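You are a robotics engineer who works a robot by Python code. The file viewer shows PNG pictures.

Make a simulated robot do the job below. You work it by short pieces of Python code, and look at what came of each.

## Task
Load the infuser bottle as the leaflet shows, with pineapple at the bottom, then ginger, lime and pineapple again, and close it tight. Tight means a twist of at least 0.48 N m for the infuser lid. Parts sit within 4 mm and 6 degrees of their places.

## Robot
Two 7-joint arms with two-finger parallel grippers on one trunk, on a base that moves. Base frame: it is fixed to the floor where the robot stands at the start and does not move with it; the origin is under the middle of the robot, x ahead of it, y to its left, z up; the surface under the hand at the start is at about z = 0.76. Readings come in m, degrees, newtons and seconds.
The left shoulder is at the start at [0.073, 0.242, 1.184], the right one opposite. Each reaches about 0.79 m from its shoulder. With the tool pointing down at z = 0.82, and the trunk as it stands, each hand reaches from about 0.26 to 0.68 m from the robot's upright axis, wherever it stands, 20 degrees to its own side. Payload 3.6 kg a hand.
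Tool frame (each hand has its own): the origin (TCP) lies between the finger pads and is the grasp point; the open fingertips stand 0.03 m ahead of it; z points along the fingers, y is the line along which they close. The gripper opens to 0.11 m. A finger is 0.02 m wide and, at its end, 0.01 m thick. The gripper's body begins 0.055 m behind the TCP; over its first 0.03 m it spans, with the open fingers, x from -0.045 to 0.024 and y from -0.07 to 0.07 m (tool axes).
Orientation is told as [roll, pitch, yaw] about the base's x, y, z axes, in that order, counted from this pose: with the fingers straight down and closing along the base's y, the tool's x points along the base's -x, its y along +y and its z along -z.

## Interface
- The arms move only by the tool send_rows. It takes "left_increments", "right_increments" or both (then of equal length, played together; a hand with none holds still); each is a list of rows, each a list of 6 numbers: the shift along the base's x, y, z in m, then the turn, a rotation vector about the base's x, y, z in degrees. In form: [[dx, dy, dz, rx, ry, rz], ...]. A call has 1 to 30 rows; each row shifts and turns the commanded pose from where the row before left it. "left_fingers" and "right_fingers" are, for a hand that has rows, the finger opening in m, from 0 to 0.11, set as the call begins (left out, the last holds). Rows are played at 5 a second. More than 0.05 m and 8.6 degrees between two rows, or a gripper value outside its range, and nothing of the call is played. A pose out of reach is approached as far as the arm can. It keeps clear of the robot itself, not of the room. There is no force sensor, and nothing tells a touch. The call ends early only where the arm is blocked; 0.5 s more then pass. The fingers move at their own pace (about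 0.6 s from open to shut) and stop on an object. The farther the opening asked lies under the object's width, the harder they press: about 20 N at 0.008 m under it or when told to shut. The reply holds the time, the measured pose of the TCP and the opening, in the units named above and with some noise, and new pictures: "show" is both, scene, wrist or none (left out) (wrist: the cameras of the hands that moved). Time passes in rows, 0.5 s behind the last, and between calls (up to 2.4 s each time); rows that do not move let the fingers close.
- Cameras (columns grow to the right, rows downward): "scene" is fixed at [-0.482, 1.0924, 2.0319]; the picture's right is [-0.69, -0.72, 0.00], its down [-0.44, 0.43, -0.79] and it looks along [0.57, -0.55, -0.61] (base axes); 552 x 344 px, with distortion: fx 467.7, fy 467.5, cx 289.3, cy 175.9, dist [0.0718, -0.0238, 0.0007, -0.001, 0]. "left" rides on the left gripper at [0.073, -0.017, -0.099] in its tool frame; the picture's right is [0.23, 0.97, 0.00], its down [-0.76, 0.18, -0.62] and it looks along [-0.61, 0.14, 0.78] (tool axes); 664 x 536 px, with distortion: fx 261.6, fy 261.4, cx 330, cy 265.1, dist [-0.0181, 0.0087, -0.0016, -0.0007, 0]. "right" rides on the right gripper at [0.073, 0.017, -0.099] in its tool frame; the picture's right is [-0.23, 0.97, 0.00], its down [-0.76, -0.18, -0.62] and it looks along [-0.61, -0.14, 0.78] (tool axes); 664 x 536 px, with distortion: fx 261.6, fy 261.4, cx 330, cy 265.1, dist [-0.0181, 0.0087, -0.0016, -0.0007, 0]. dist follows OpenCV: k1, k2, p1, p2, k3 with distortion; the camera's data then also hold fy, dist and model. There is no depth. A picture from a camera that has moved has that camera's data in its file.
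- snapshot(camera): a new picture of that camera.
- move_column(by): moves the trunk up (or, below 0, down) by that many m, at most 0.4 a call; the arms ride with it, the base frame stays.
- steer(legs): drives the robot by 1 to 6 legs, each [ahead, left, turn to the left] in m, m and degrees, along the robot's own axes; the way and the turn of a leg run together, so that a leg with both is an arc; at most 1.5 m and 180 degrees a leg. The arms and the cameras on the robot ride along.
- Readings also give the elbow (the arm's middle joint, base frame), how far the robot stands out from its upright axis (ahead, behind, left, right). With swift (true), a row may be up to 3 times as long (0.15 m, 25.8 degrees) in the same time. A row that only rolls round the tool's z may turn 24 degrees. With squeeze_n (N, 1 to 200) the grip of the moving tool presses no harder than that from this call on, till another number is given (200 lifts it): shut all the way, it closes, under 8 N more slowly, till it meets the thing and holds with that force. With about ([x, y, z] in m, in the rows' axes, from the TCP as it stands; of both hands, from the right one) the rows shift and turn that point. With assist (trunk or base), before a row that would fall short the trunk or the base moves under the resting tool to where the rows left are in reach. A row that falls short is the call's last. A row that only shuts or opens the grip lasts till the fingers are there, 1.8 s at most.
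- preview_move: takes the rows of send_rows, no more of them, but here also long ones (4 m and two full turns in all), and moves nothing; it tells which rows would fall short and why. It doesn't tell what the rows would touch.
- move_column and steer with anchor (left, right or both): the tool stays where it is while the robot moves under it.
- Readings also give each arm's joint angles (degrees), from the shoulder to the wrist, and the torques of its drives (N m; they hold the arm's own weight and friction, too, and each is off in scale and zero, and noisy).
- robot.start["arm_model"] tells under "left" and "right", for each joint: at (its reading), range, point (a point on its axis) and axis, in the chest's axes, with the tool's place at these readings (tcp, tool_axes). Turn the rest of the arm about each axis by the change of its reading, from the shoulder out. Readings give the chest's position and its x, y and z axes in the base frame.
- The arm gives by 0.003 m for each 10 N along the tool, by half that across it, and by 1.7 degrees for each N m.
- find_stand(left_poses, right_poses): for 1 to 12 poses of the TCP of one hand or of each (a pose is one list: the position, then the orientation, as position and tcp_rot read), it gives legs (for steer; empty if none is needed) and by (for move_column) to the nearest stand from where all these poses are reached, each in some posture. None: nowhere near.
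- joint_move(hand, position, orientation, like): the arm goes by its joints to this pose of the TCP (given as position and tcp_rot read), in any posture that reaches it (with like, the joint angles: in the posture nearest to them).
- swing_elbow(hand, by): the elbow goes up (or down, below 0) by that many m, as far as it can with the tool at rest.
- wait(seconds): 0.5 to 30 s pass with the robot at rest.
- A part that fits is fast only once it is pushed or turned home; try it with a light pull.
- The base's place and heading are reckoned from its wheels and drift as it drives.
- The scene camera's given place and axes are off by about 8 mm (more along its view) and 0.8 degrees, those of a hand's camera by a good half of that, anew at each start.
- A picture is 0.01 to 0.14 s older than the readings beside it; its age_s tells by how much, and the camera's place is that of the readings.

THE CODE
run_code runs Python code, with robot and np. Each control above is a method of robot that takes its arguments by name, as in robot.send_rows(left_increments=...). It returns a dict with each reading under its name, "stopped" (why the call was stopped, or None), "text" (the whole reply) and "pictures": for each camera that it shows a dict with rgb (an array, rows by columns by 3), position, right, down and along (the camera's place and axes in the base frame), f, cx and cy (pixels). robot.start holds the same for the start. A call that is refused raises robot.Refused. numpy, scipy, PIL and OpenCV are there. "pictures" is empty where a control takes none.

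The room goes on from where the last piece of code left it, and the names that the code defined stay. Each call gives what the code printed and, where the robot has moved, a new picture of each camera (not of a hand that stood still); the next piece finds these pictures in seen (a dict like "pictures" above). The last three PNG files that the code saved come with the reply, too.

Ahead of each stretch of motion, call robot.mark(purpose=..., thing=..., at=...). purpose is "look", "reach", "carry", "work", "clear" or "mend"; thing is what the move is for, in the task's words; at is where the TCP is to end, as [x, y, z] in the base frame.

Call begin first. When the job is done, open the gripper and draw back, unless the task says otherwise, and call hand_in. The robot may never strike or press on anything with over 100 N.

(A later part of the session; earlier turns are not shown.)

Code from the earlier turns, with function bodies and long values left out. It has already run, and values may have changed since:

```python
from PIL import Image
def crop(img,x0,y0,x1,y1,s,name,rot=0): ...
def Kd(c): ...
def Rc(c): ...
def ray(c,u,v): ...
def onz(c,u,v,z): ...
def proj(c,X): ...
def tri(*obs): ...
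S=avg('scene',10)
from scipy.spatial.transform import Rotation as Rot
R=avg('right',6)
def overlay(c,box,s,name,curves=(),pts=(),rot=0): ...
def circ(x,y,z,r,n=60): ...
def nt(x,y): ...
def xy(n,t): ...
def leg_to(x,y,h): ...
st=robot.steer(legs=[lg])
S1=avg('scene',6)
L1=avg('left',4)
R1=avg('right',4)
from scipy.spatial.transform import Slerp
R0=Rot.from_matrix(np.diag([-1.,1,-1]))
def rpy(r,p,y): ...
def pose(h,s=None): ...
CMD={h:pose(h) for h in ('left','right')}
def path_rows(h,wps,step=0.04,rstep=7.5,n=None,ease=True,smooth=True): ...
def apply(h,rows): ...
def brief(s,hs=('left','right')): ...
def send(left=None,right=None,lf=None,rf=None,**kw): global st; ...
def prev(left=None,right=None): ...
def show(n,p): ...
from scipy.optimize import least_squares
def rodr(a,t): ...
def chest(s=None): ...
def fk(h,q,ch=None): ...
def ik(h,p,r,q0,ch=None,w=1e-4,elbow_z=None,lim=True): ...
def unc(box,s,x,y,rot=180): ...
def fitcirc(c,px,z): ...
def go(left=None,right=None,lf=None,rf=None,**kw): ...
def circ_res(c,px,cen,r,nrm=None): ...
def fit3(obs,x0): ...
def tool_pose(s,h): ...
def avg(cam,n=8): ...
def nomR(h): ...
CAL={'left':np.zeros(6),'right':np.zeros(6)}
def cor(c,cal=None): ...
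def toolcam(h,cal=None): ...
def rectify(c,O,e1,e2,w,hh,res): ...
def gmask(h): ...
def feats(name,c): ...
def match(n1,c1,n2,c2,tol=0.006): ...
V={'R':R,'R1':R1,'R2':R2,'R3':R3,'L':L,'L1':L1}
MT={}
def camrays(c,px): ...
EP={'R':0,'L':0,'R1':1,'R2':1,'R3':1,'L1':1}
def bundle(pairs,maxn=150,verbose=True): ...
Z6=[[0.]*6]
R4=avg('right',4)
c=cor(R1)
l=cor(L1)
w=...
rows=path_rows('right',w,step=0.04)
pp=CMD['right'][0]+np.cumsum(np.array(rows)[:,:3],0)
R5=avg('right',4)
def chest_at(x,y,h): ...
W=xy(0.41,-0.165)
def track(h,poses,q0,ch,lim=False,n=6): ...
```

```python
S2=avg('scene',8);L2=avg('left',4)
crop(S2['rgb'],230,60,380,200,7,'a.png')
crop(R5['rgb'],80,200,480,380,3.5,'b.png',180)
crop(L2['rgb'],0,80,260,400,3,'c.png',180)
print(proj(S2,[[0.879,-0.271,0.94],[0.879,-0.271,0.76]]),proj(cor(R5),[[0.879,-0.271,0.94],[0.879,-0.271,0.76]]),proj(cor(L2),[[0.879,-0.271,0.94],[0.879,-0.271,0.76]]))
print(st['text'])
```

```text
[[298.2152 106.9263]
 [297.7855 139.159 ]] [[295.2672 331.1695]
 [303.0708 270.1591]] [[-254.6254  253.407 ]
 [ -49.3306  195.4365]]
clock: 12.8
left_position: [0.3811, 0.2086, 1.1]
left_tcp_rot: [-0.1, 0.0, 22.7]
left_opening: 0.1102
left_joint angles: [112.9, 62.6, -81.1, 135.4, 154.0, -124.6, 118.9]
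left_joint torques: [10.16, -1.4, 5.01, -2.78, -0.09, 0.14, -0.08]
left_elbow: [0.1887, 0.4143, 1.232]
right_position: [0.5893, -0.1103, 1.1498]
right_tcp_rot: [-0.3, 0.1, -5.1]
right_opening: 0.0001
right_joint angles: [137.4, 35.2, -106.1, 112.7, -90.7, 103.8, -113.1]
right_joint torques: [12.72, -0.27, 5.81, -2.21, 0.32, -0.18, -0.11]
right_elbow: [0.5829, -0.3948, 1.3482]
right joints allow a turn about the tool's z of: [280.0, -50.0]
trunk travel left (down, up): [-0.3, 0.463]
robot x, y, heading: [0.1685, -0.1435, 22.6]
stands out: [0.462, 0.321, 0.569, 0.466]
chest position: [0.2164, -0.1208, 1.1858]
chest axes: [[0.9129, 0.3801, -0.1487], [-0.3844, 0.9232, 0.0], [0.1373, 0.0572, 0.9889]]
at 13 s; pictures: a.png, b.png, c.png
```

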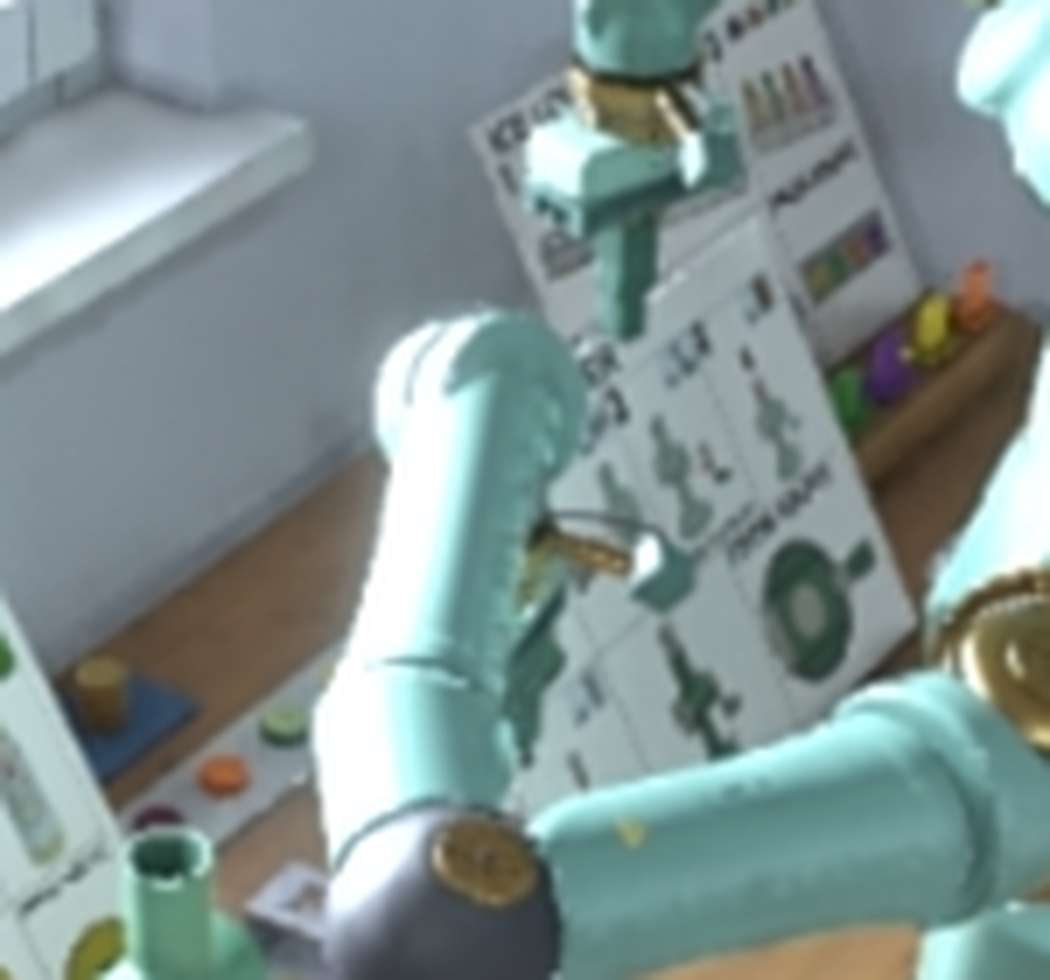

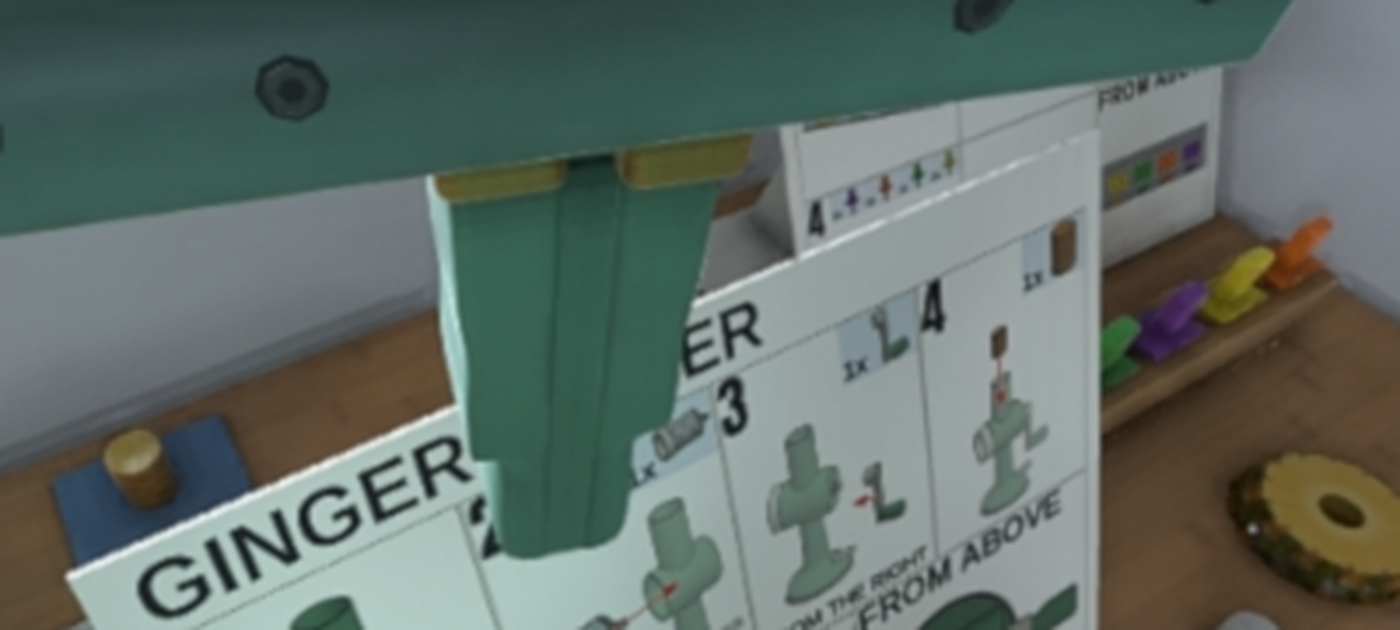

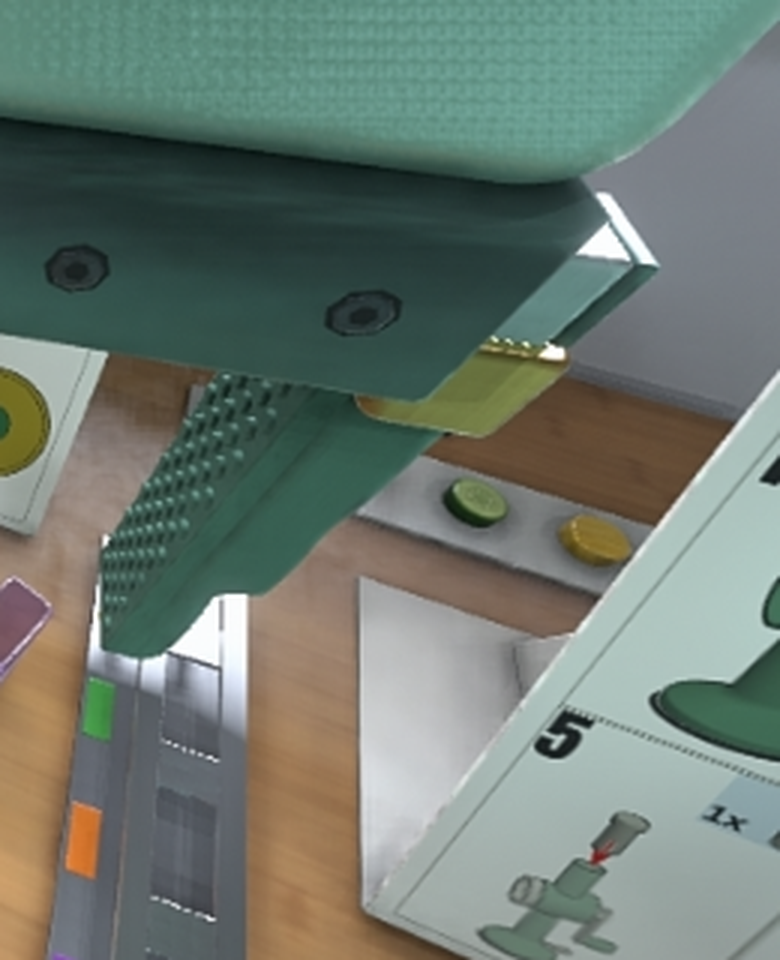

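```python
im=Image.new('RGB',(1600,800))
im.paste(Image.fromarray(S1['rgb'][90:130,278:318]).resize((800,800),Image.BICUBIC),(0,0))
im.paste(Image.fromarray(S2['rgb'][90:130,278:318]).resize((800,800),Image.BICUBIC),(800,0)); im.save('a.png')
crop(R4['rgb'],270,85,390,205,9,'b.png',180)
```

```text
at 13 s; pictures: a.png, b.png
```

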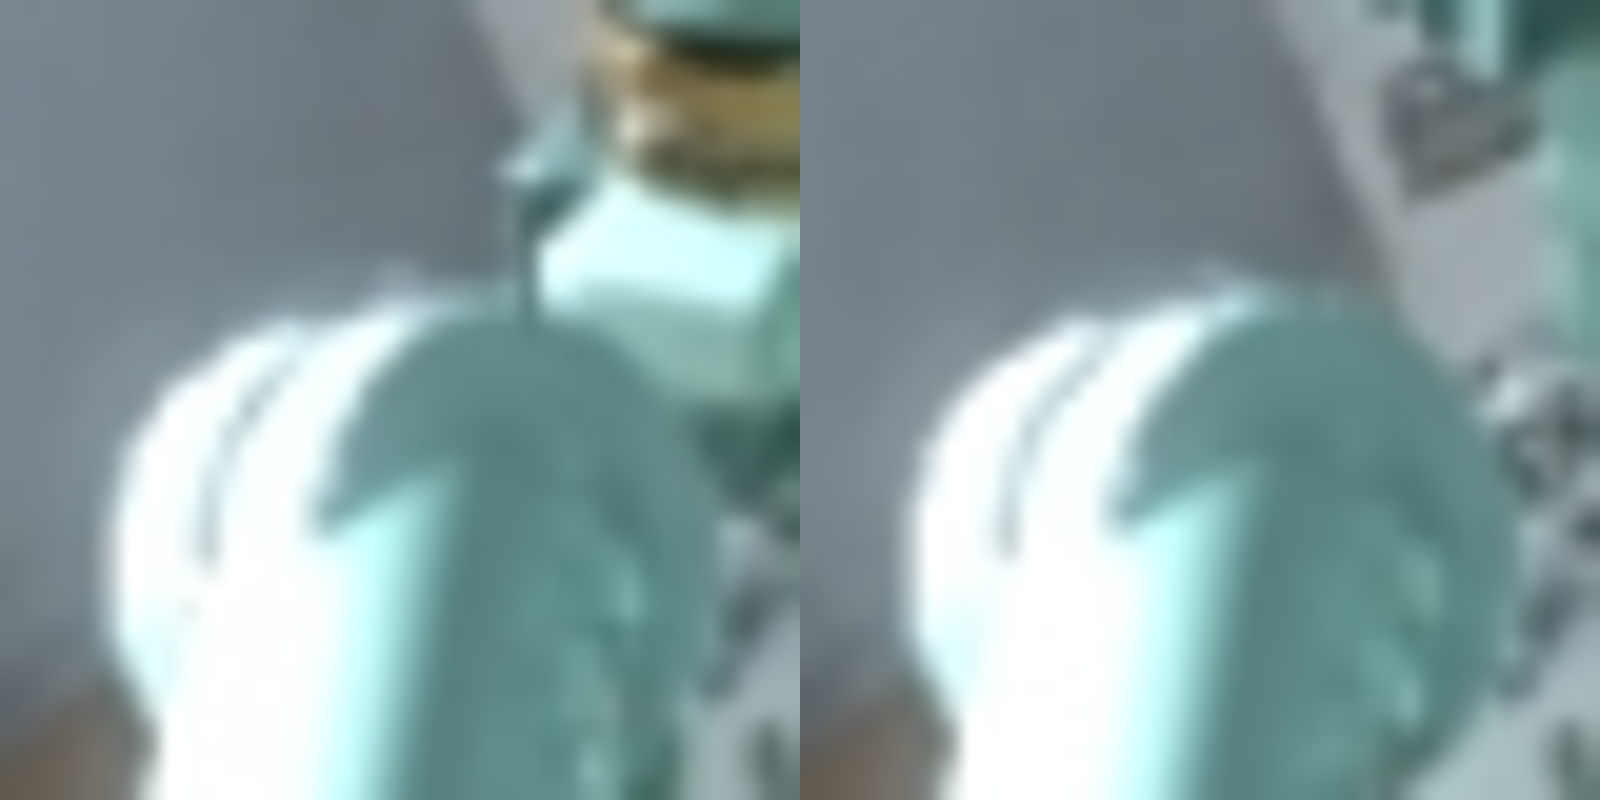

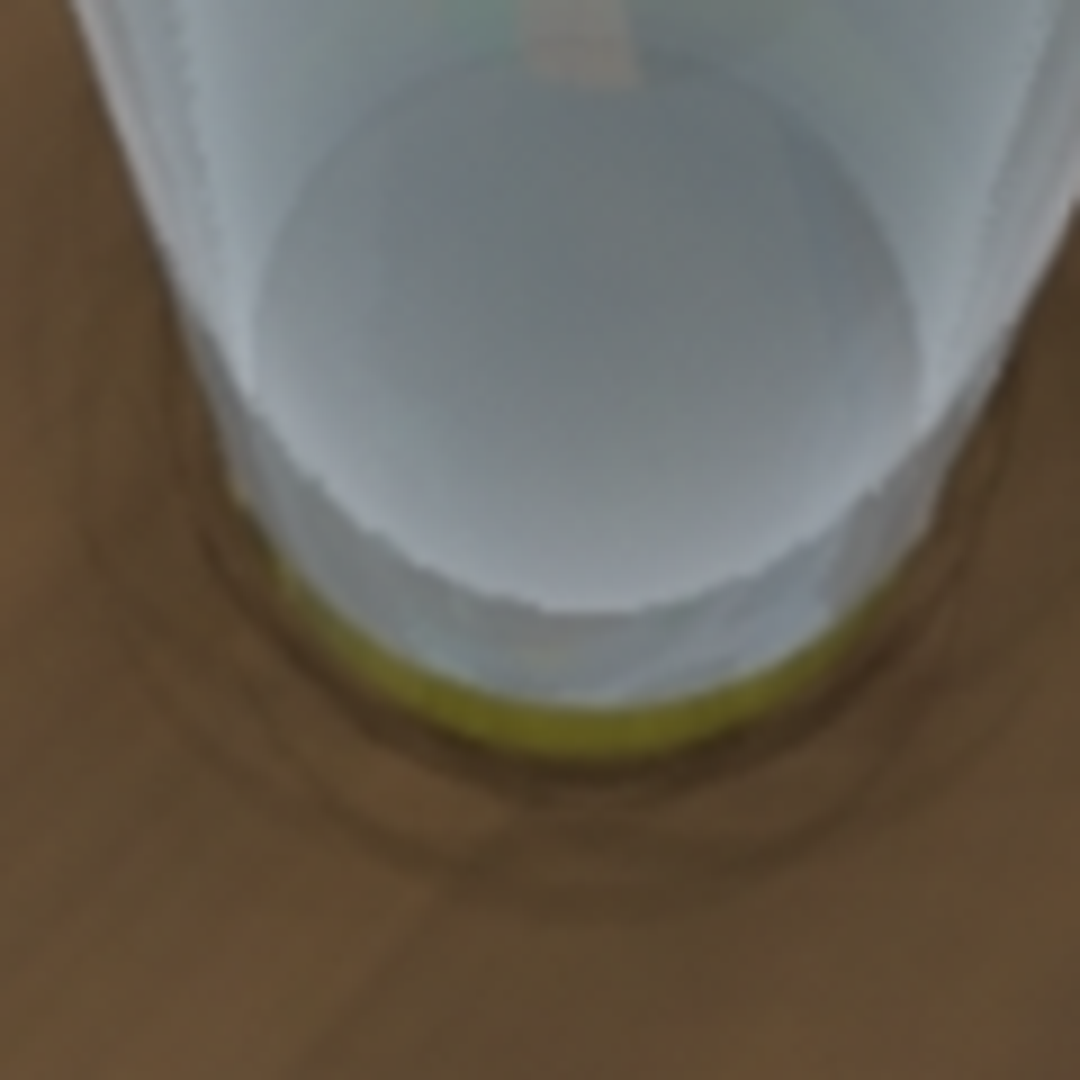

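```python
for a,b in [('R1','R5'),('R2','R5'),('R','R5'),('R3','R4')]:
    MT[a,b]=match(a,V[a],b,V[b]); print(a,b,len(MT[a,b]))
cal,dr,cams=bundle(list(MT)); CAL.update({k:v.copy() for k,v in cal.items()})
def adj(n):
    d=dict(V[n]); d['position']=cams[n][0]; d['right'],d['down'],d['along']=cams[n][1].T; d['hand']='scene'; return d
crop(R5['rgb'],75,85,195,185,10,'a.png')
crop(R['rgb'],125,200,225,295,10,'b.png')
crop(L1['rgb'],280,85,510,255,6,'c.png')
```

```text
R1 R5 1687
R2 R5 446
R R5 646
R3 R4 517
left dt mm [ 3.7  3.8 -2.5] dr deg [ 0.08 -0.26 -0.08] sd [0.4 0.4 0.4] [0.15 0.13 0.08]
right dt mm [ 3.6 -6.5 -1.6] dr deg [-0.3   0.32 -0.05] sd [0.3 0.3 0.4] [0.09 0.1  0.09]
drift {0: (array([ 0.0007, -0.0021]), np.float64(0.58)), 1: (array([0., 0.]), np.float64(0.0))} rms 0.8977481963832026
at 13 s; pictures: a.png, b.png, c.png
```

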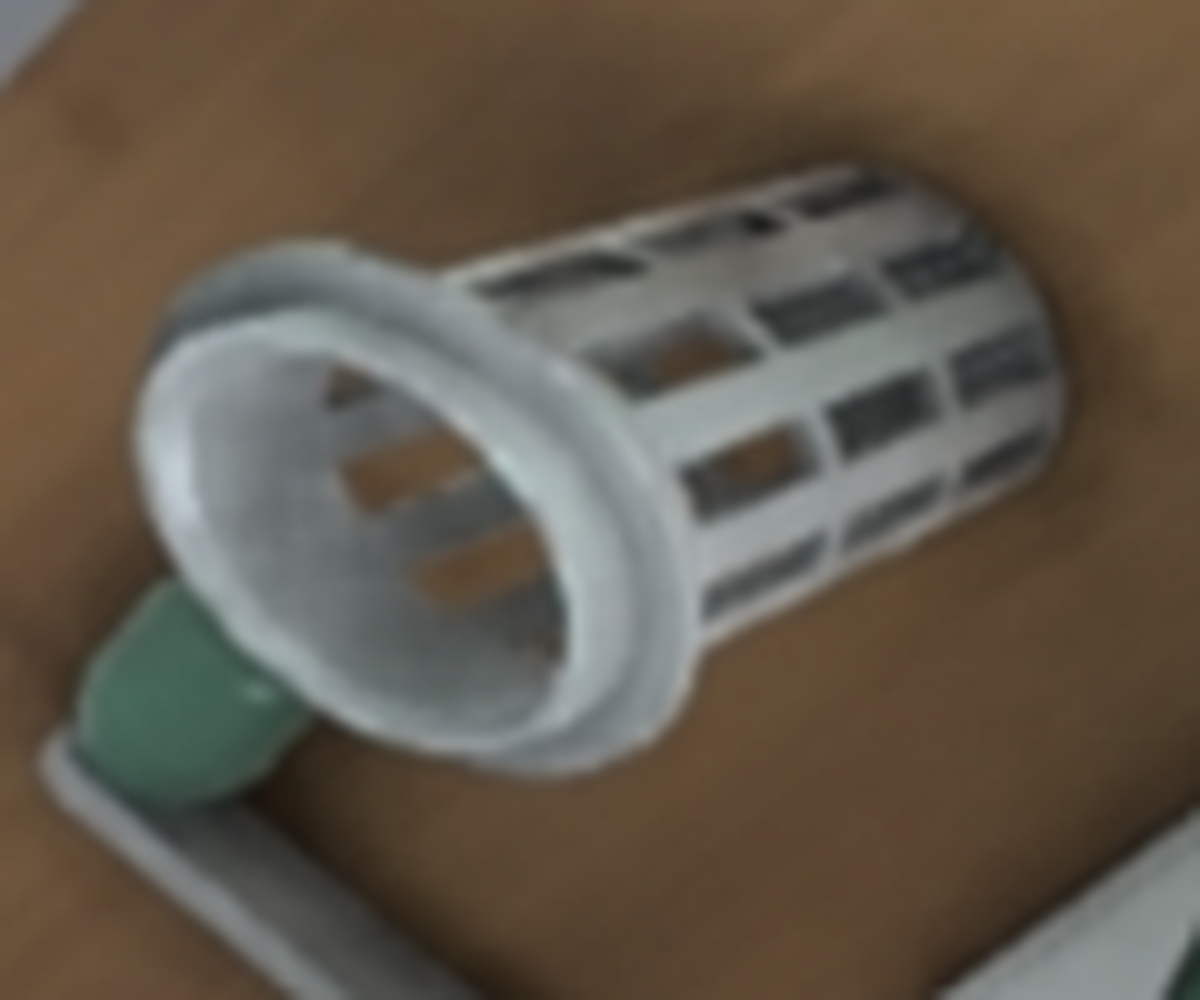

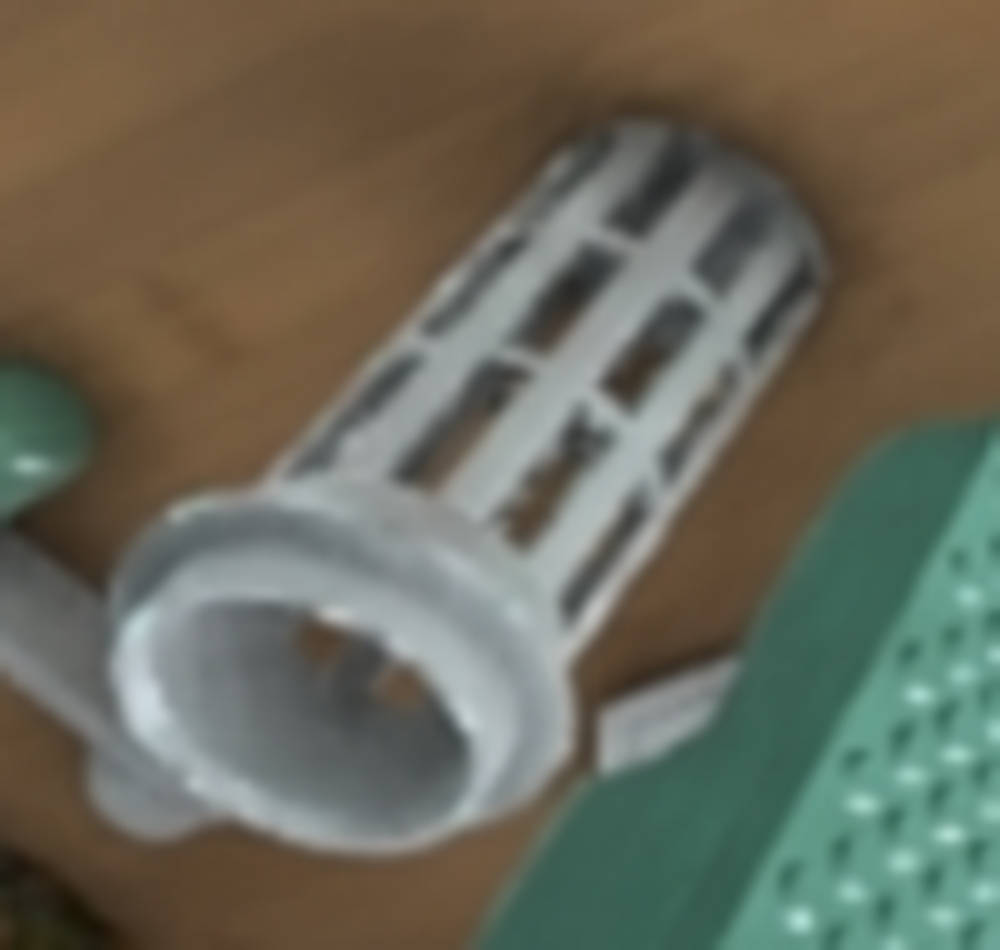

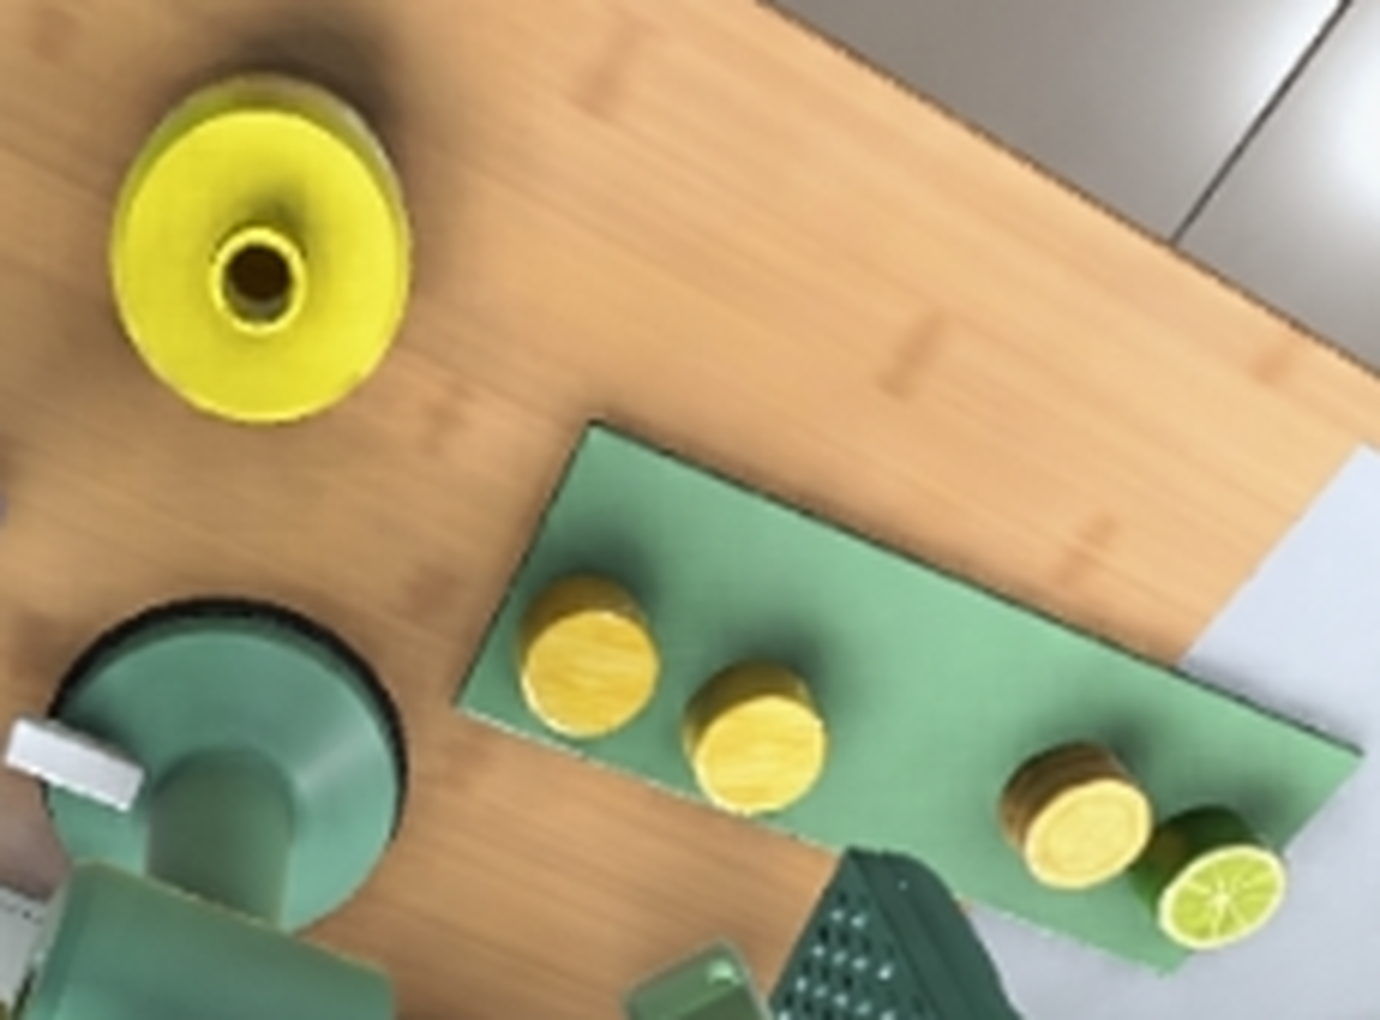

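```python
def U(box,s,pts,rot=0): return [unc(box,s,*p,rot=rot) for p in pts]
a5,a0,aL1,aL,a2,a1=adj('R5'),adj('R'),adj('L1'),adj('L'),adj('R2'),adj('R1')
b5=(75,85,195,185);b0=(125,200,225,295)
col5=U(b5,10,[(138,420),(160,358),(230,322),(150,510),(200,595),(280,680),(370,735),(470,755),(540,735)])
col0=U(b0,10,[(113,670),(130,730),(200,795),(290,840),(380,853),(450,830),(150,610)])
print('collar top',fit3([(a5,col5),(a0,col0)],[0.49,-0.34,0.9,0.024]))
fl5=U(b5,10,[(170,315),(230,262),(310,240),(400,262),(700,640),(680,715),(620,760),(540,775)])
fl0=U(b0,10,[(112,610),(135,550),(190,505),(575,720),(555,780),(510,812)])
print('flange',fit3([(a5,fl5),(a0,fl0)],[0.49,-0.34,0.89,0.029]))
bo5=U(b5,10,[(860,165),(930,190),(1000,250),(1050,325),(1066,400),(1050,455)])
bo0=U(b0,10,[(600,128),(650,117),(720,140),(785,190),(825,255)])
print('bottom',fit3([(a5,bo5),(a0,bo0)],[0.49,-0.34,0.76,0.024]))
bl=(280,85,510,255)
FR={'p1':((589,673),(374,196.5)),'p2':((759,753),(408,197)),'gin':((1087,833),(472,189)),'lime':((1222,897),(504,191))}
bb=(240,100,540,330)
FR0={'p1':(665,533),'p2':(527,527),'gin':(267,559),'lime':(142,554)}
for k in FR:
    X,e=tri((aL1,*unc(bl,6,*FR[k][0],rot=0)),(aL,*unc(bb,4,*FR0[k]))); show(k,X); print(e)
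print('p1 circle',fitcirc(aL1,U(bl,6,[(520,675),(545,622),(600,608),(650,635),(658,680),(630,725),(580,738),(535,715)]),0.783))
X,e=tri((aL1,*unc(bl,6,258,281,rot=0)),(aL,*unc(bb,4,973,668)),(a0,*unc((470,0,664,410),4,333,1392)));show('spout',X);print(e)
lidtop=U(bl,6,[(118,265),(150,165),(260,108),(360,160),(402,265),(360,375),(260,420),(160,375)])
for z in (0.79,0.8): print('lid top',z,fitcirc(aL1,lidtop,z))
print('spout',fitcirc(aL1,U(bl,6,[(211,280),(258,227),(306,280),(258,336)]),X[2]))
X,e=tri((a2,572.5,181.5),(a5,561.5,199.5));show('cap top',X);print(e)
X,e=tri((S1,*unc((130,40,400,280),4.5,558,638,rot=0)),(aL1,312,305));show('grater top',X)
for z in (0.97,1.0,1.02): show('grater top',onz(S1,*unc((130,40,400,280),4.5,558,638,rot=0),z))
```

```text
collar top (array([ 0.506 , -0.3662,  0.897 ,  0.0247]), np.float64(0.19197313036778163))
flange (array([ 0.5063, -0.366 ,  0.8839,  0.0312]), np.float64(0.23812562577759275))
bottom (array([0.3758, 0.0978, 0.7586, 0.4664]), np.float64(3.4768628394485686))
p1 [0.4248 0.3414 0.7803] nt [0.4821 0.2541]
[0.0006856682129184668, 0.0006856682129185392]
p2 [0.4154 0.4023 0.7737] nt [0.4845 0.3157]
[0.0006500236741510563, 0.000650023674151162]
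gin [0.3743 0.5024 0.7765] nt [0.4633 0.4218]
[0.0005734139553581457, 0.0005734139553580848]
lime [0.363  0.554  0.7788] nt [0.4621 0.4746]
[0.0008687437849945836, 0.0008687437849945664]
p1 circle (array([0.4247, 0.3412, 0.0198]), np.float64(0.0009964854640178468))
spout [0.3905 0.2055 0.8095] nt [0.4226 0.1272]
[0.0012085530612624654, 0.0004786587737041437, 0.0009193019996843074]
lid top 0.79 (array([0.3937, 0.206 , 0.0337]), np.float64(0.00034349374589418696))
lid top 0.8 (array([0.3919, 0.2051, 0.0329]), np.float64(0.0003351706112945038))
spout (array([0.3918, 0.2052, 0.0111]), np.float64(0.0002647109748710134))
cap top [0.859  0.2797 0.7725] nt [0.8966 0.1107]
[0.00029353218686657337, 0.0002935321868665008]
grater top [0.5317 0.288  0.9924] nt [0.5769 0.1812]
grater top [0.5685 0.2652 0.97  ] nt [0.6086 0.1518]
grater top [0.5388 0.2886 1.    ] nt [0.584  0.1805]
grater top [0.519  0.3041 1.02  ] nt [0.5675 0.1995]
at 13 s; pictures: none, as the robot has not moved
```

```python
BOT=np.array([0.879,-0.2712]);BAS=np.array([0.506,-0.366]);LID=np.array([0.3918,0.2052]);CAP=np.array([0.859,0.2797])
FP={'p1':np.array([0.425,0.3414]),'p2':np.array([0.4145,0.4015]),'gin':np.array([0.374,0.502]),'lime':np.array([0.363,0.554])}
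def prev_at(stand,wps,h='right',quiet=False):
    x0,y0,h0=st['robot x, y, heading']; Z=Rot.from_euler('z',stand[2]-h0,degrees=True)
    p,r=CMD[h]; rows=[]
    for P_,R_ in wps:
        P2=Z.inv().apply(np.array(P_,float)-[stand[0],stand[1],0])+[x0,y0,0]; R2_=Z.inv()*R_
        rows.append([float(v) for v in np.r_[P2-p,(R2_*r.inv()).as_rotvec(degrees=True)]]); p,r=P2,R2_
    t=robot.preview_move(**{h+'_increments':rows})['text']
    if not quiet: print(t)
    return t
def sh(stand): return fk('right',st['right_joint angles'],chest_at(*stand))[2][1]
for hrel,n0,t0 in [(35,0.145,0.0),(45,0.125,-0.02),(55,0.11,-0.05)]:
    stand=(*xy(n0,t0),11+hrel); ch=chest_at(*stand); s_=sh(stand)
    print('=====',stand,'shoulder nt',nt(*s_[:2]))
    track('right',[('over basket',[*BAS,1.0],rpy(0,0,-30)),('basket',[*BAS,0.919],rpy(0,0,-30)),('up',[*xy(0.55,-0.44),1.21],rpy(0,0,-40)),('over',[*BOT,1.12],rpy(0,0,-50)),('in',[*BOT,0.975],rpy(0,0,-50)),
      ('out',[*xy(0.7,-0.3),1.12],rpy(0,-10,-20)),('mid',[*xy(0.55,0.1),1.12],rpy(0,-20,30)),('p1',[*FP['p1'],0.8],rpy(0,-20,40)),('lime',[*FP['lime'],0.8],rpy(0,-30,80))],st['right_joint angles'],ch,n=4)
```

```text
===== (np.float64(0.14233594159991125), np.float64(0.027667304329598994), 46) shoulder nt [ 0.3414 -0.1571]
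right over basket [ 104.  169.  -86.  129. -133.  120. -186.] 0.0 0.0 elbow [ 0.22 -0.36  1.15] wrist [ 0.51 -0.37  1.19]
right basket [ 112.  171. -100.  127. -142.  112. -184.] 0.0 0.0 elbow [ 0.22 -0.35  1.11] wrist [ 0.51 -0.37  1.11]
right up [  77.  143.  -49.  105. -121.  143. -178.] 0.0 0.0 elbow [ 0.36 -0.38  1.29] wrist [ 0.62 -0.33  1.4 ]
right over [  83.   88.  -42.   55. -177.  155. -188.] 0.0 0.0 elbow [ 0.61 -0.28  1.2 ] wrist [ 0.88 -0.27  1.31]
right in [  76.   95.  -75.   62. -117.  102. -149.] 0.0 0.0 elbow [ 0.59 -0.3   1.19] wrist [ 0.88 -0.27  1.17]
right out [  74.  113.  -50.  114. -126.  122. -151.] 0.0 0.0 elbow [ 0.52 -0.36  1.24] wrist [ 0.71 -0.15  1.31]
right mid [ 101.   36.  -66.  131. -155.  152. -137.] 0.0 0.0 elbow [ 0.67 -0.01  1.2 ] wrist [0.46 0.17 1.3 ]
right p1 [  61.   10.  -88.   98. -184.  112. -124.] 0.0 0.0 elbow [0.55 0.07 0.99] wrist [0.38 0.3  0.98]
right lime [  64.  -27.  -77.   33. -164.   62. -164.] 0.0 0.0 elbow [0.4  0.19 1.04] wrist [0.35 0.46 0.96]
===== (np.float64(0.12651957783848888), np.float64(0.00421858075311482), 56) shoulder nt [ 0.3457 -0.1406]
right over basket [ 104.  179.  -85.  126. -132.  120. -189.] 0.0 0.0 elbow [ 0.22 -0.35  1.16] wrist [ 0.51 -0.37  1.19]
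right basket [ 112.  180.  -97.  124. -142.  112. -187.] 0.0 0.0 elbow [ 0.22 -0.34  1.11] wrist [ 0.51 -0.37  1.11]
right up [  78.  154.  -55.  102. -120.  141. -181.] 0.0 0.0 elbow [ 0.36 -0.37  1.29] wrist [ 0.62 -0.33  1.4 ]
right over [  60.  106.  -42.   52. -135.  130. -171.] 0.0 0.0 elbow [ 0.6  -0.27  1.24] wrist [ 0.88 -0.27  1.31]
right in [  82.  105.  -86.   59. -110.   98. -151.] 0.0 0.0 elbow [ 0.59 -0.29  1.2 ] wrist [ 0.88 -0.27  1.17]
right out [  75.  127.  -57.  114. -118.  114. -150.] 0.0 0.0 elbow [ 0.5  -0.34  1.26] wrist [ 0.71 -0.15  1.31]
right mid [ 101.   49.  -66.  135. -154.  152. -136.] 0.0 0.0 elbow [ 0.67 -0.01  1.2 ] wrist [0.46 0.17 1.3 ]
right p1 [  60.   20.  -84.  102. -183.  112. -121.] 0.0 0.0 elbow [0.57 0.08 1.  ] wrist [0.38 0.3  0.98]
right lime [  65.  -12.  -76.   46. -164.   67. -159.] 0.0 0.0 elbow [0.43 0.19 1.03] wrist [0.35 0.46 0.96]
===== (np.float64(0.11751943994807028), np.float64(-0.028092369680963274), 66) shoulder nt [ 0.3483 -0.1305]
right over basket [ 104.  189.  -84.  124. -133.  120. -191.] 0.0 0.0 elbow [ 0.22 -0.34  1.16] wrist [ 0.51 -0.37  1.19]
right basket [ 112.  190.  -94.  122. -142.  112. -189.] 0.0 0.0 elbow [ 0.22 -0.33  1.11] wrist [ 0.51 -0.37  1.11]
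right up [  79.  164.  -60.  101. -119.  140. -182.] 0.0 0.0 elbow [ 0.36 -0.35  1.3 ] wrist [ 0.62 -0.33  1.4 ]
right over [  71.  115.  -59.   50. -130.  127. -171.] 0.0 0.0 elbow [ 0.6  -0.26  1.25] wrist [ 0.88 -0.27  1.31]
right in [ 100.  116.  -94.   58. -122.  105. -155.] 0.0 0.0 elbow [ 0.59 -0.28  1.18] wrist [ 0.88 -0.27  1.17]
right out [  85.  135.  -64.  113. -125.  121. -155.] 0.0 0.0 elbow [ 0.5  -0.34  1.24] wrist [ 0.71 -0.15  1.31]
right mid [ 102.   60.  -66.  137. -152.  152. -135.] 0.0 0.0 elbow [ 0.67 -0.01  1.2 ] wrist [0.46 0.17 1.3 ]
right p1 [  59.   29.  -81.  104. -181.  111. -117.] 0.0 0.0 elbow [0.57 0.09 1.01] wrist [0.38 0.3  0.98]
right lime [  66.   -1.  -74.   51. -163.   68. -156.] 0.0 0.0 elbow [0.45 0.2  1.02] wrist [0.35 0.46 0.96]
at 13 s; pictures: none, as the robot has not moved
```

```python
for a,b in [('R1','R5')]: pass
# scene camera correction from known points
kp=[([0.3918,0.2052,0.8095],(294.3,229.5)),([0.425,0.3414,0.781],(261.0,247)),([0.4145,0.4015,0.781],(250.8,257)),([0.374,0.502,0.781],(235.7,278.5)),([0.363,0.554,0.781],(225,289.3)),
    ([0.506,-0.366,0.897],(369.7,139.5)),([0.879,-0.2712,0.938],(295.3,106.5))]
X,e=tri((a2,450.5,197),(a5,441,250));show('ging blue',X);kp.append((X,(244,155.8)))
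Xtr,e=tri((a0,602.5,399),(S,228,141))
S['hand']='scene'
def scor(c,k):
    d=dict(c);M=Rc(c); d['position']=np.array(c['position'])+M@k[:3]; M2=M@Rot.from_rotvec(k[3:]).as_matrix(); d['right'],d['down'],d['along']=M2.T; d['hand']='scene'; return d
s=least_squares(lambda k:np.r_[((proj(scor(S,k),[a for a,b in kp])-[b for a,b in kp])/0.5).ravel(),k/np.r_[0.008,0.008,0.016,[0.014]*3]],np.zeros(6),x_scale=1e-3)
KS=s.x;print(KS,s.fun.round(1))
Sc=scor(S2,KS)
def boxc(p,Rm,xr,yr,zr):
    c=[[x,y,z] for x in xr for y in yr for z in zr]; o=[0,1,3,2,0,4,5,1,5,7,3,7,6,2,6,4]
    return p+np.array([c[i] for i in o])@Rm.T
p,Rm=tool_pose(st,'right')
overlay(Sc,(285,25,365,115),11,'a.png',[boxc(p,Rm,(-0.045,0.024),(-0.07,0.07),(-0.055,-0.085)),boxc(p,Rm,(0.053,0.093),(-0.003,0.037),(-0.09,-0.13))],[p,p+Rm@[0,0,-0.19],p+Rm@[0,0,0.03]])
G=xy(0.563,0.178)
overlay(Sc,(205,165,305,270),10,'b.png',[circ(*G,0.76,0.05),circ(*G,0.99,0.022)])
crop(R5['rgb'],520,300,664,460,6,'c.png',180)
```

```text
ging blue [0.8849 0.039  0.8014] nt [ 0.8761 -0.1306]
[-0.0064  0.0003 -0.0153 -0.0019  0.0111 -0.015 ] [ 0.4 -2.4  0.5  0.1 -0.8  0.3 -0.9  1.2 -0.1  0.5 -0.7 -0.6  0.2  0.8  1.6 -0.1 -0.8  0.  -1.  -0.1  0.8 -1.1]
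at 13 s; pictures: a.png, b.png, c.png
```

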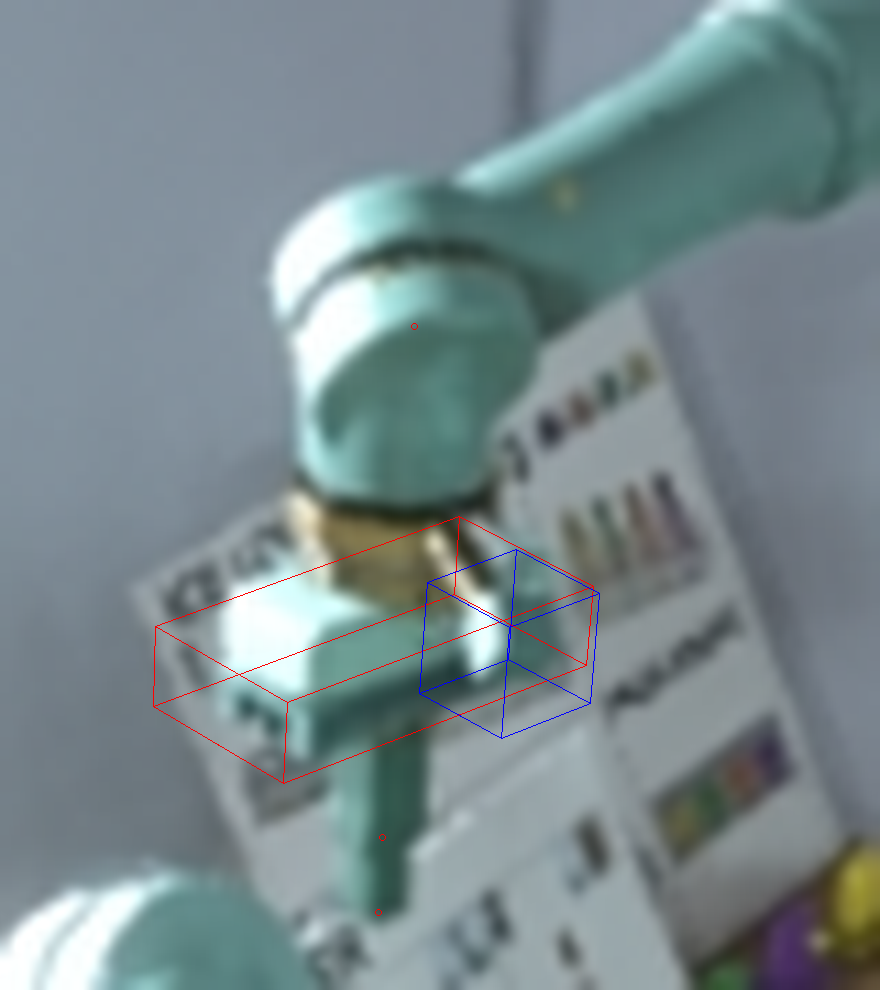

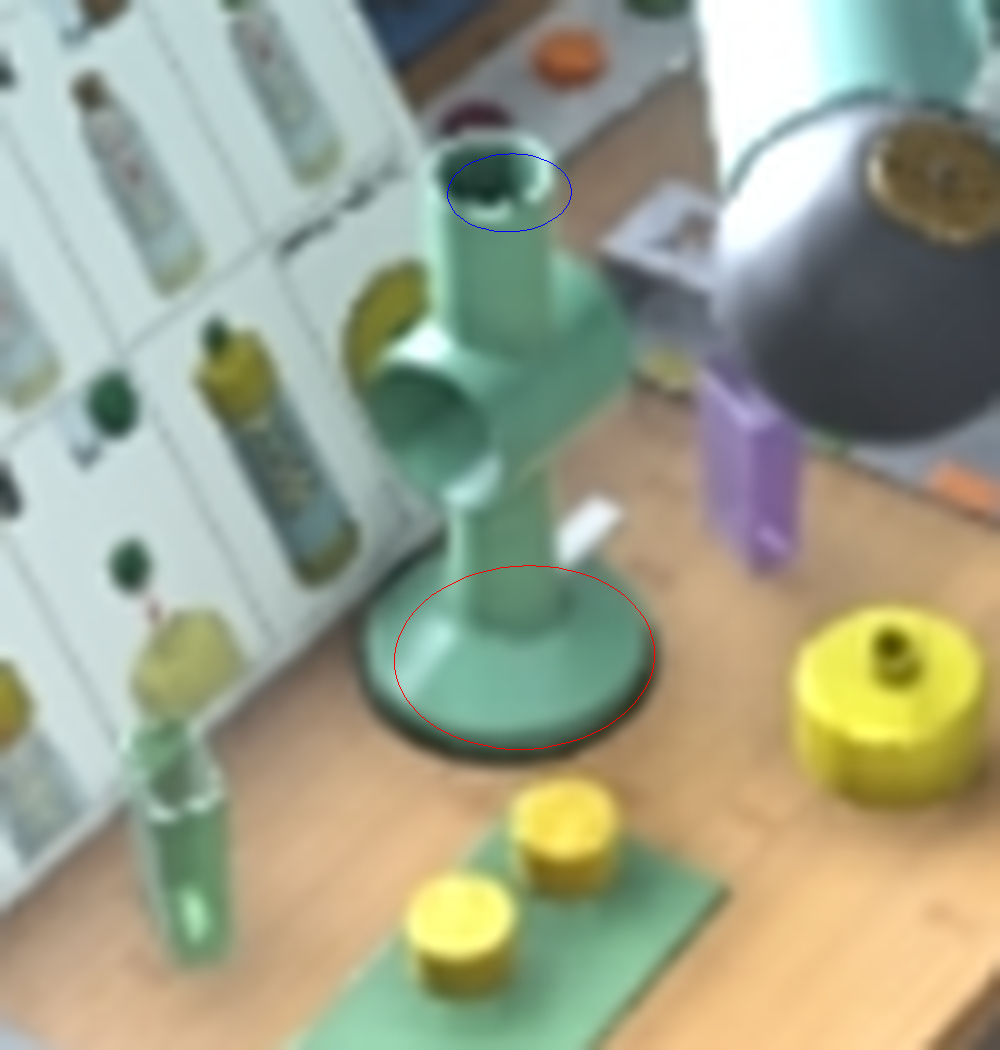

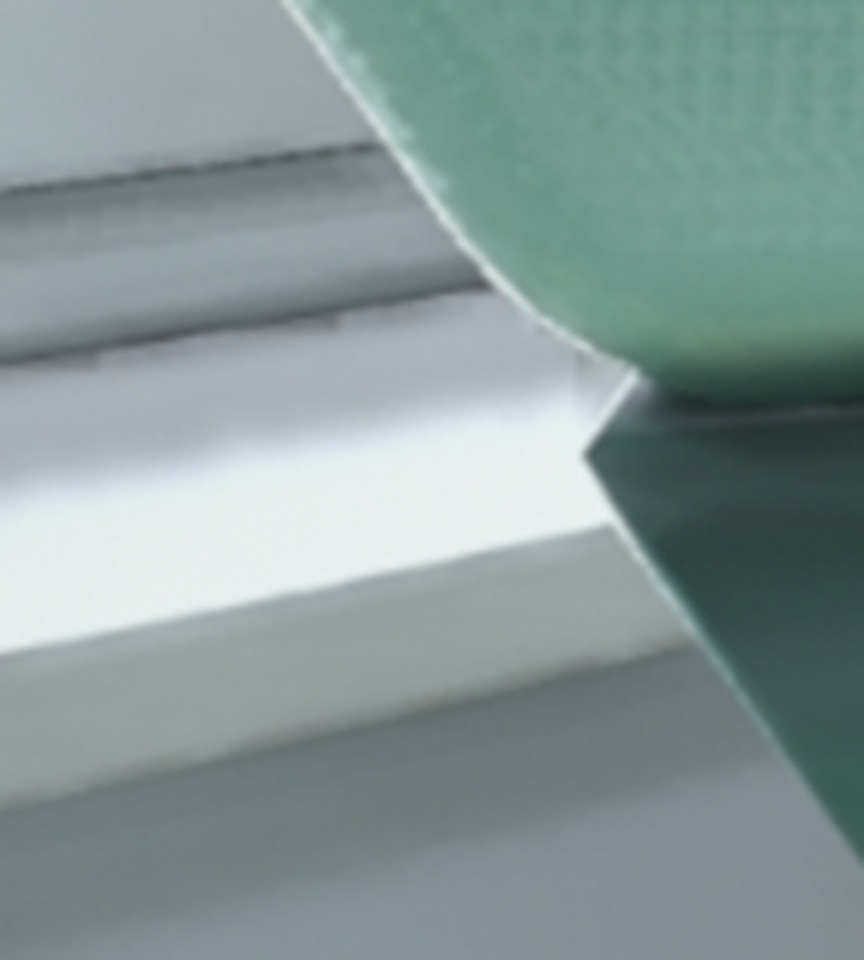

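```python
def nz_line(obs):
    A=np.zeros((2,2));b=np.zeros(2);LL=[]
    for c,(u,v) in obs:
        o,r=ray(c,u,v); o2=np.array([nt(*o[:2])[0],o[2]]); r2=np.array([nt(*r[:2])[0],r[2]]); r2/=np.linalg.norm(r2)
        M=np.eye(2)-np.outer(r2,r2);A+=M;b+=M@o2;LL.append((M,o2))
    X=np.linalg.solve(A,b); return X,[round(float(np.linalg.norm(M@(X-o))),4) for M,o in LL]
a3=adj('R3');a4=adj('R4')
bf=(0,0,664,420);b5s=(520,300,664,460)
print('sill bottom',nz_line([(a5,unc(b5s,6,690,645)),(a5,unc(b5s,6,0,810)),(a2,unc(bf,2.2,230,255)),(a2,unc(bf,2.2,770,194)),(a3,unc(bf,2.2,0,200)),(a3,unc(bf,2.2,230,125))]))
bs=(230,60,380,200)
print('sill top',nz_line([(a5,unc(b5s,6,600,525)),(a2,unc(bf,2.2,230,212)),(Sc,unc(bs,7,305,120,rot=0)),(Sc,unc(bs,7,0,315,rot=0))]))
for z in (1.03,1.04,1.05): show('sill corner',onz(a2,*unc(bf,2.2,780,193),z))
X,e=tri((a2,*unc(bf,2.2,780,193)),(Sc,*unc(bs,7,313,160,rot=0)));show('sill corner bottom',X);print(e)
print('table back',nz_line([(a2,(300,237)),(a2,(660,183.5)),(a3,unc(bf,2.2,400,632)),(a3,unc(bf,2.2,700,405)),(a5,unc((80,200,480,380),3.5,400,318))]))
X,e=tri((Sc,228,141),(a0,602.5,399));show('inf top right',X);print(e)
show('inf BR',onz(a5,523,62,.76));show('inf foot',onz(a5,530,175,.76))
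X,e=tri((a2,621,29),(a5,461,216));show('gr top left',X);print(e)
X,e=tri((a2,74,150),(a5,166,342));show('gr top right',X);print(e)
show('lolly BL',onz(a3,226,152,.76));X,e=tri((Sc,*unc(bs,7,468,127,rot=0)),(a1,110,420));show('lolly top left?',X)
bS=(205,165,305,270)
for z in (0.83,0.84,0.85): show('green mould top',onz(Sc,*unc(bS,10,172,770,rot=0),z))
show('green mould base',onz(Sc,*unc(bS,10,195,950,rot=0),0.76));show('purple base',onz(Sc,*unc(bS,10,768,555,rot=0),0.76))
show('grater base',onz(Sc,*unc(bS,10,508,645,rot=0),0.765))
X,e=tri((a1,617,176),(a0,624,203));show('grater right face',X)
for z in (0.89,0.9,0.91): show('grater left face',onz(Sc,*unc(bS,10,432,422,rot=0),z))
show('rack top front',tri((aL1,188,5),(Sc,*unc((130,40,400,280),4.5,915,755,rot=0)))[0])
```

```text
sill bottom (array([0.9096, 1.045 ]), [0.0007, 0.0006, 0.0004, 0.0001, 0.0009, 0.0001])
sill top (array([0.9152, 1.0707]), [0.0005, 0.0015, 0.0038, 0.0027])
sill corner [ 0.9886 -0.2172  1.03  ] nt [ 0.929  -0.4018]
sill corner [ 0.9751 -0.2164  1.04  ] nt [ 0.9159 -0.3985]
sill corner [ 0.9617 -0.2155  1.05  ] nt [ 0.9029 -0.3951]
sill corner bottom [ 0.9647 -0.2156  1.0495] nt [ 0.9058 -0.3957]
[0.0014437316831518, 0.0014437316831517732]
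table back (array([0.9268, 0.778 ]), [0.0009, 0.0006, 0.0049, 0.0054, 0.0009])
inf top right [0.7592 0.2151 1.0226] nt [0.7863 0.0662]
[0.000468849372754909, 0.00046884937275509255]
inf BR [0.6075 0.1861 0.76  ] nt [0.6318 0.0668]
inf foot [0.7944 0.2212 0.76  ] nt [0.822  0.0656]
gr top left [0.6649 0.0001 1.0227] nt [ 0.6527 -0.1268]
[0.00035917139483456254, 0.00035917139483467963]
gr top right [ 0.7528 -0.4154  1.0183] nt [ 0.6597 -0.5514]
[0.0002980672537512436, 0.00029806725375154105]
lolly BL [ 0.8199 -0.3926  0.76  ] nt [ 0.7299 -0.5419]
lolly top left? [ 0.9408 -0.3281  1.038 ] nt [ 0.8609 -0.5016]
green mould top [0.505  0.4557 0.83  ] nt [0.5827 0.351 ]
green mould top [0.4968 0.4611 0.84  ] nt [0.5757 0.3578]
green mould top [0.4886 0.4664 0.85  ] nt [0.5687 0.3646]
green mould base [0.4856 0.466  0.76  ] nt [0.5656 0.3648]
purple base [0.496 0.175 0.76 ] nt [0.5203 0.0771]
grater base [0.5234 0.2864 0.765 ] nt [0.5685 0.1813]
grater right face [0.5391 0.2555 0.8882] nt [0.578  0.1479]
grater left face [0.5317 0.3118 0.89  ] nt [0.5814 0.2046]
grater left face [0.5228 0.3187 0.9   ] nt [0.574  0.2131]
grater left face [0.514  0.3256 0.91  ] nt [0.5667 0.2215]
rack top front [0.3731 0.016  0.8118] nt [ 0.3693 -0.0555]
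at 13 s; pictures: none, as the robot has not moved
```

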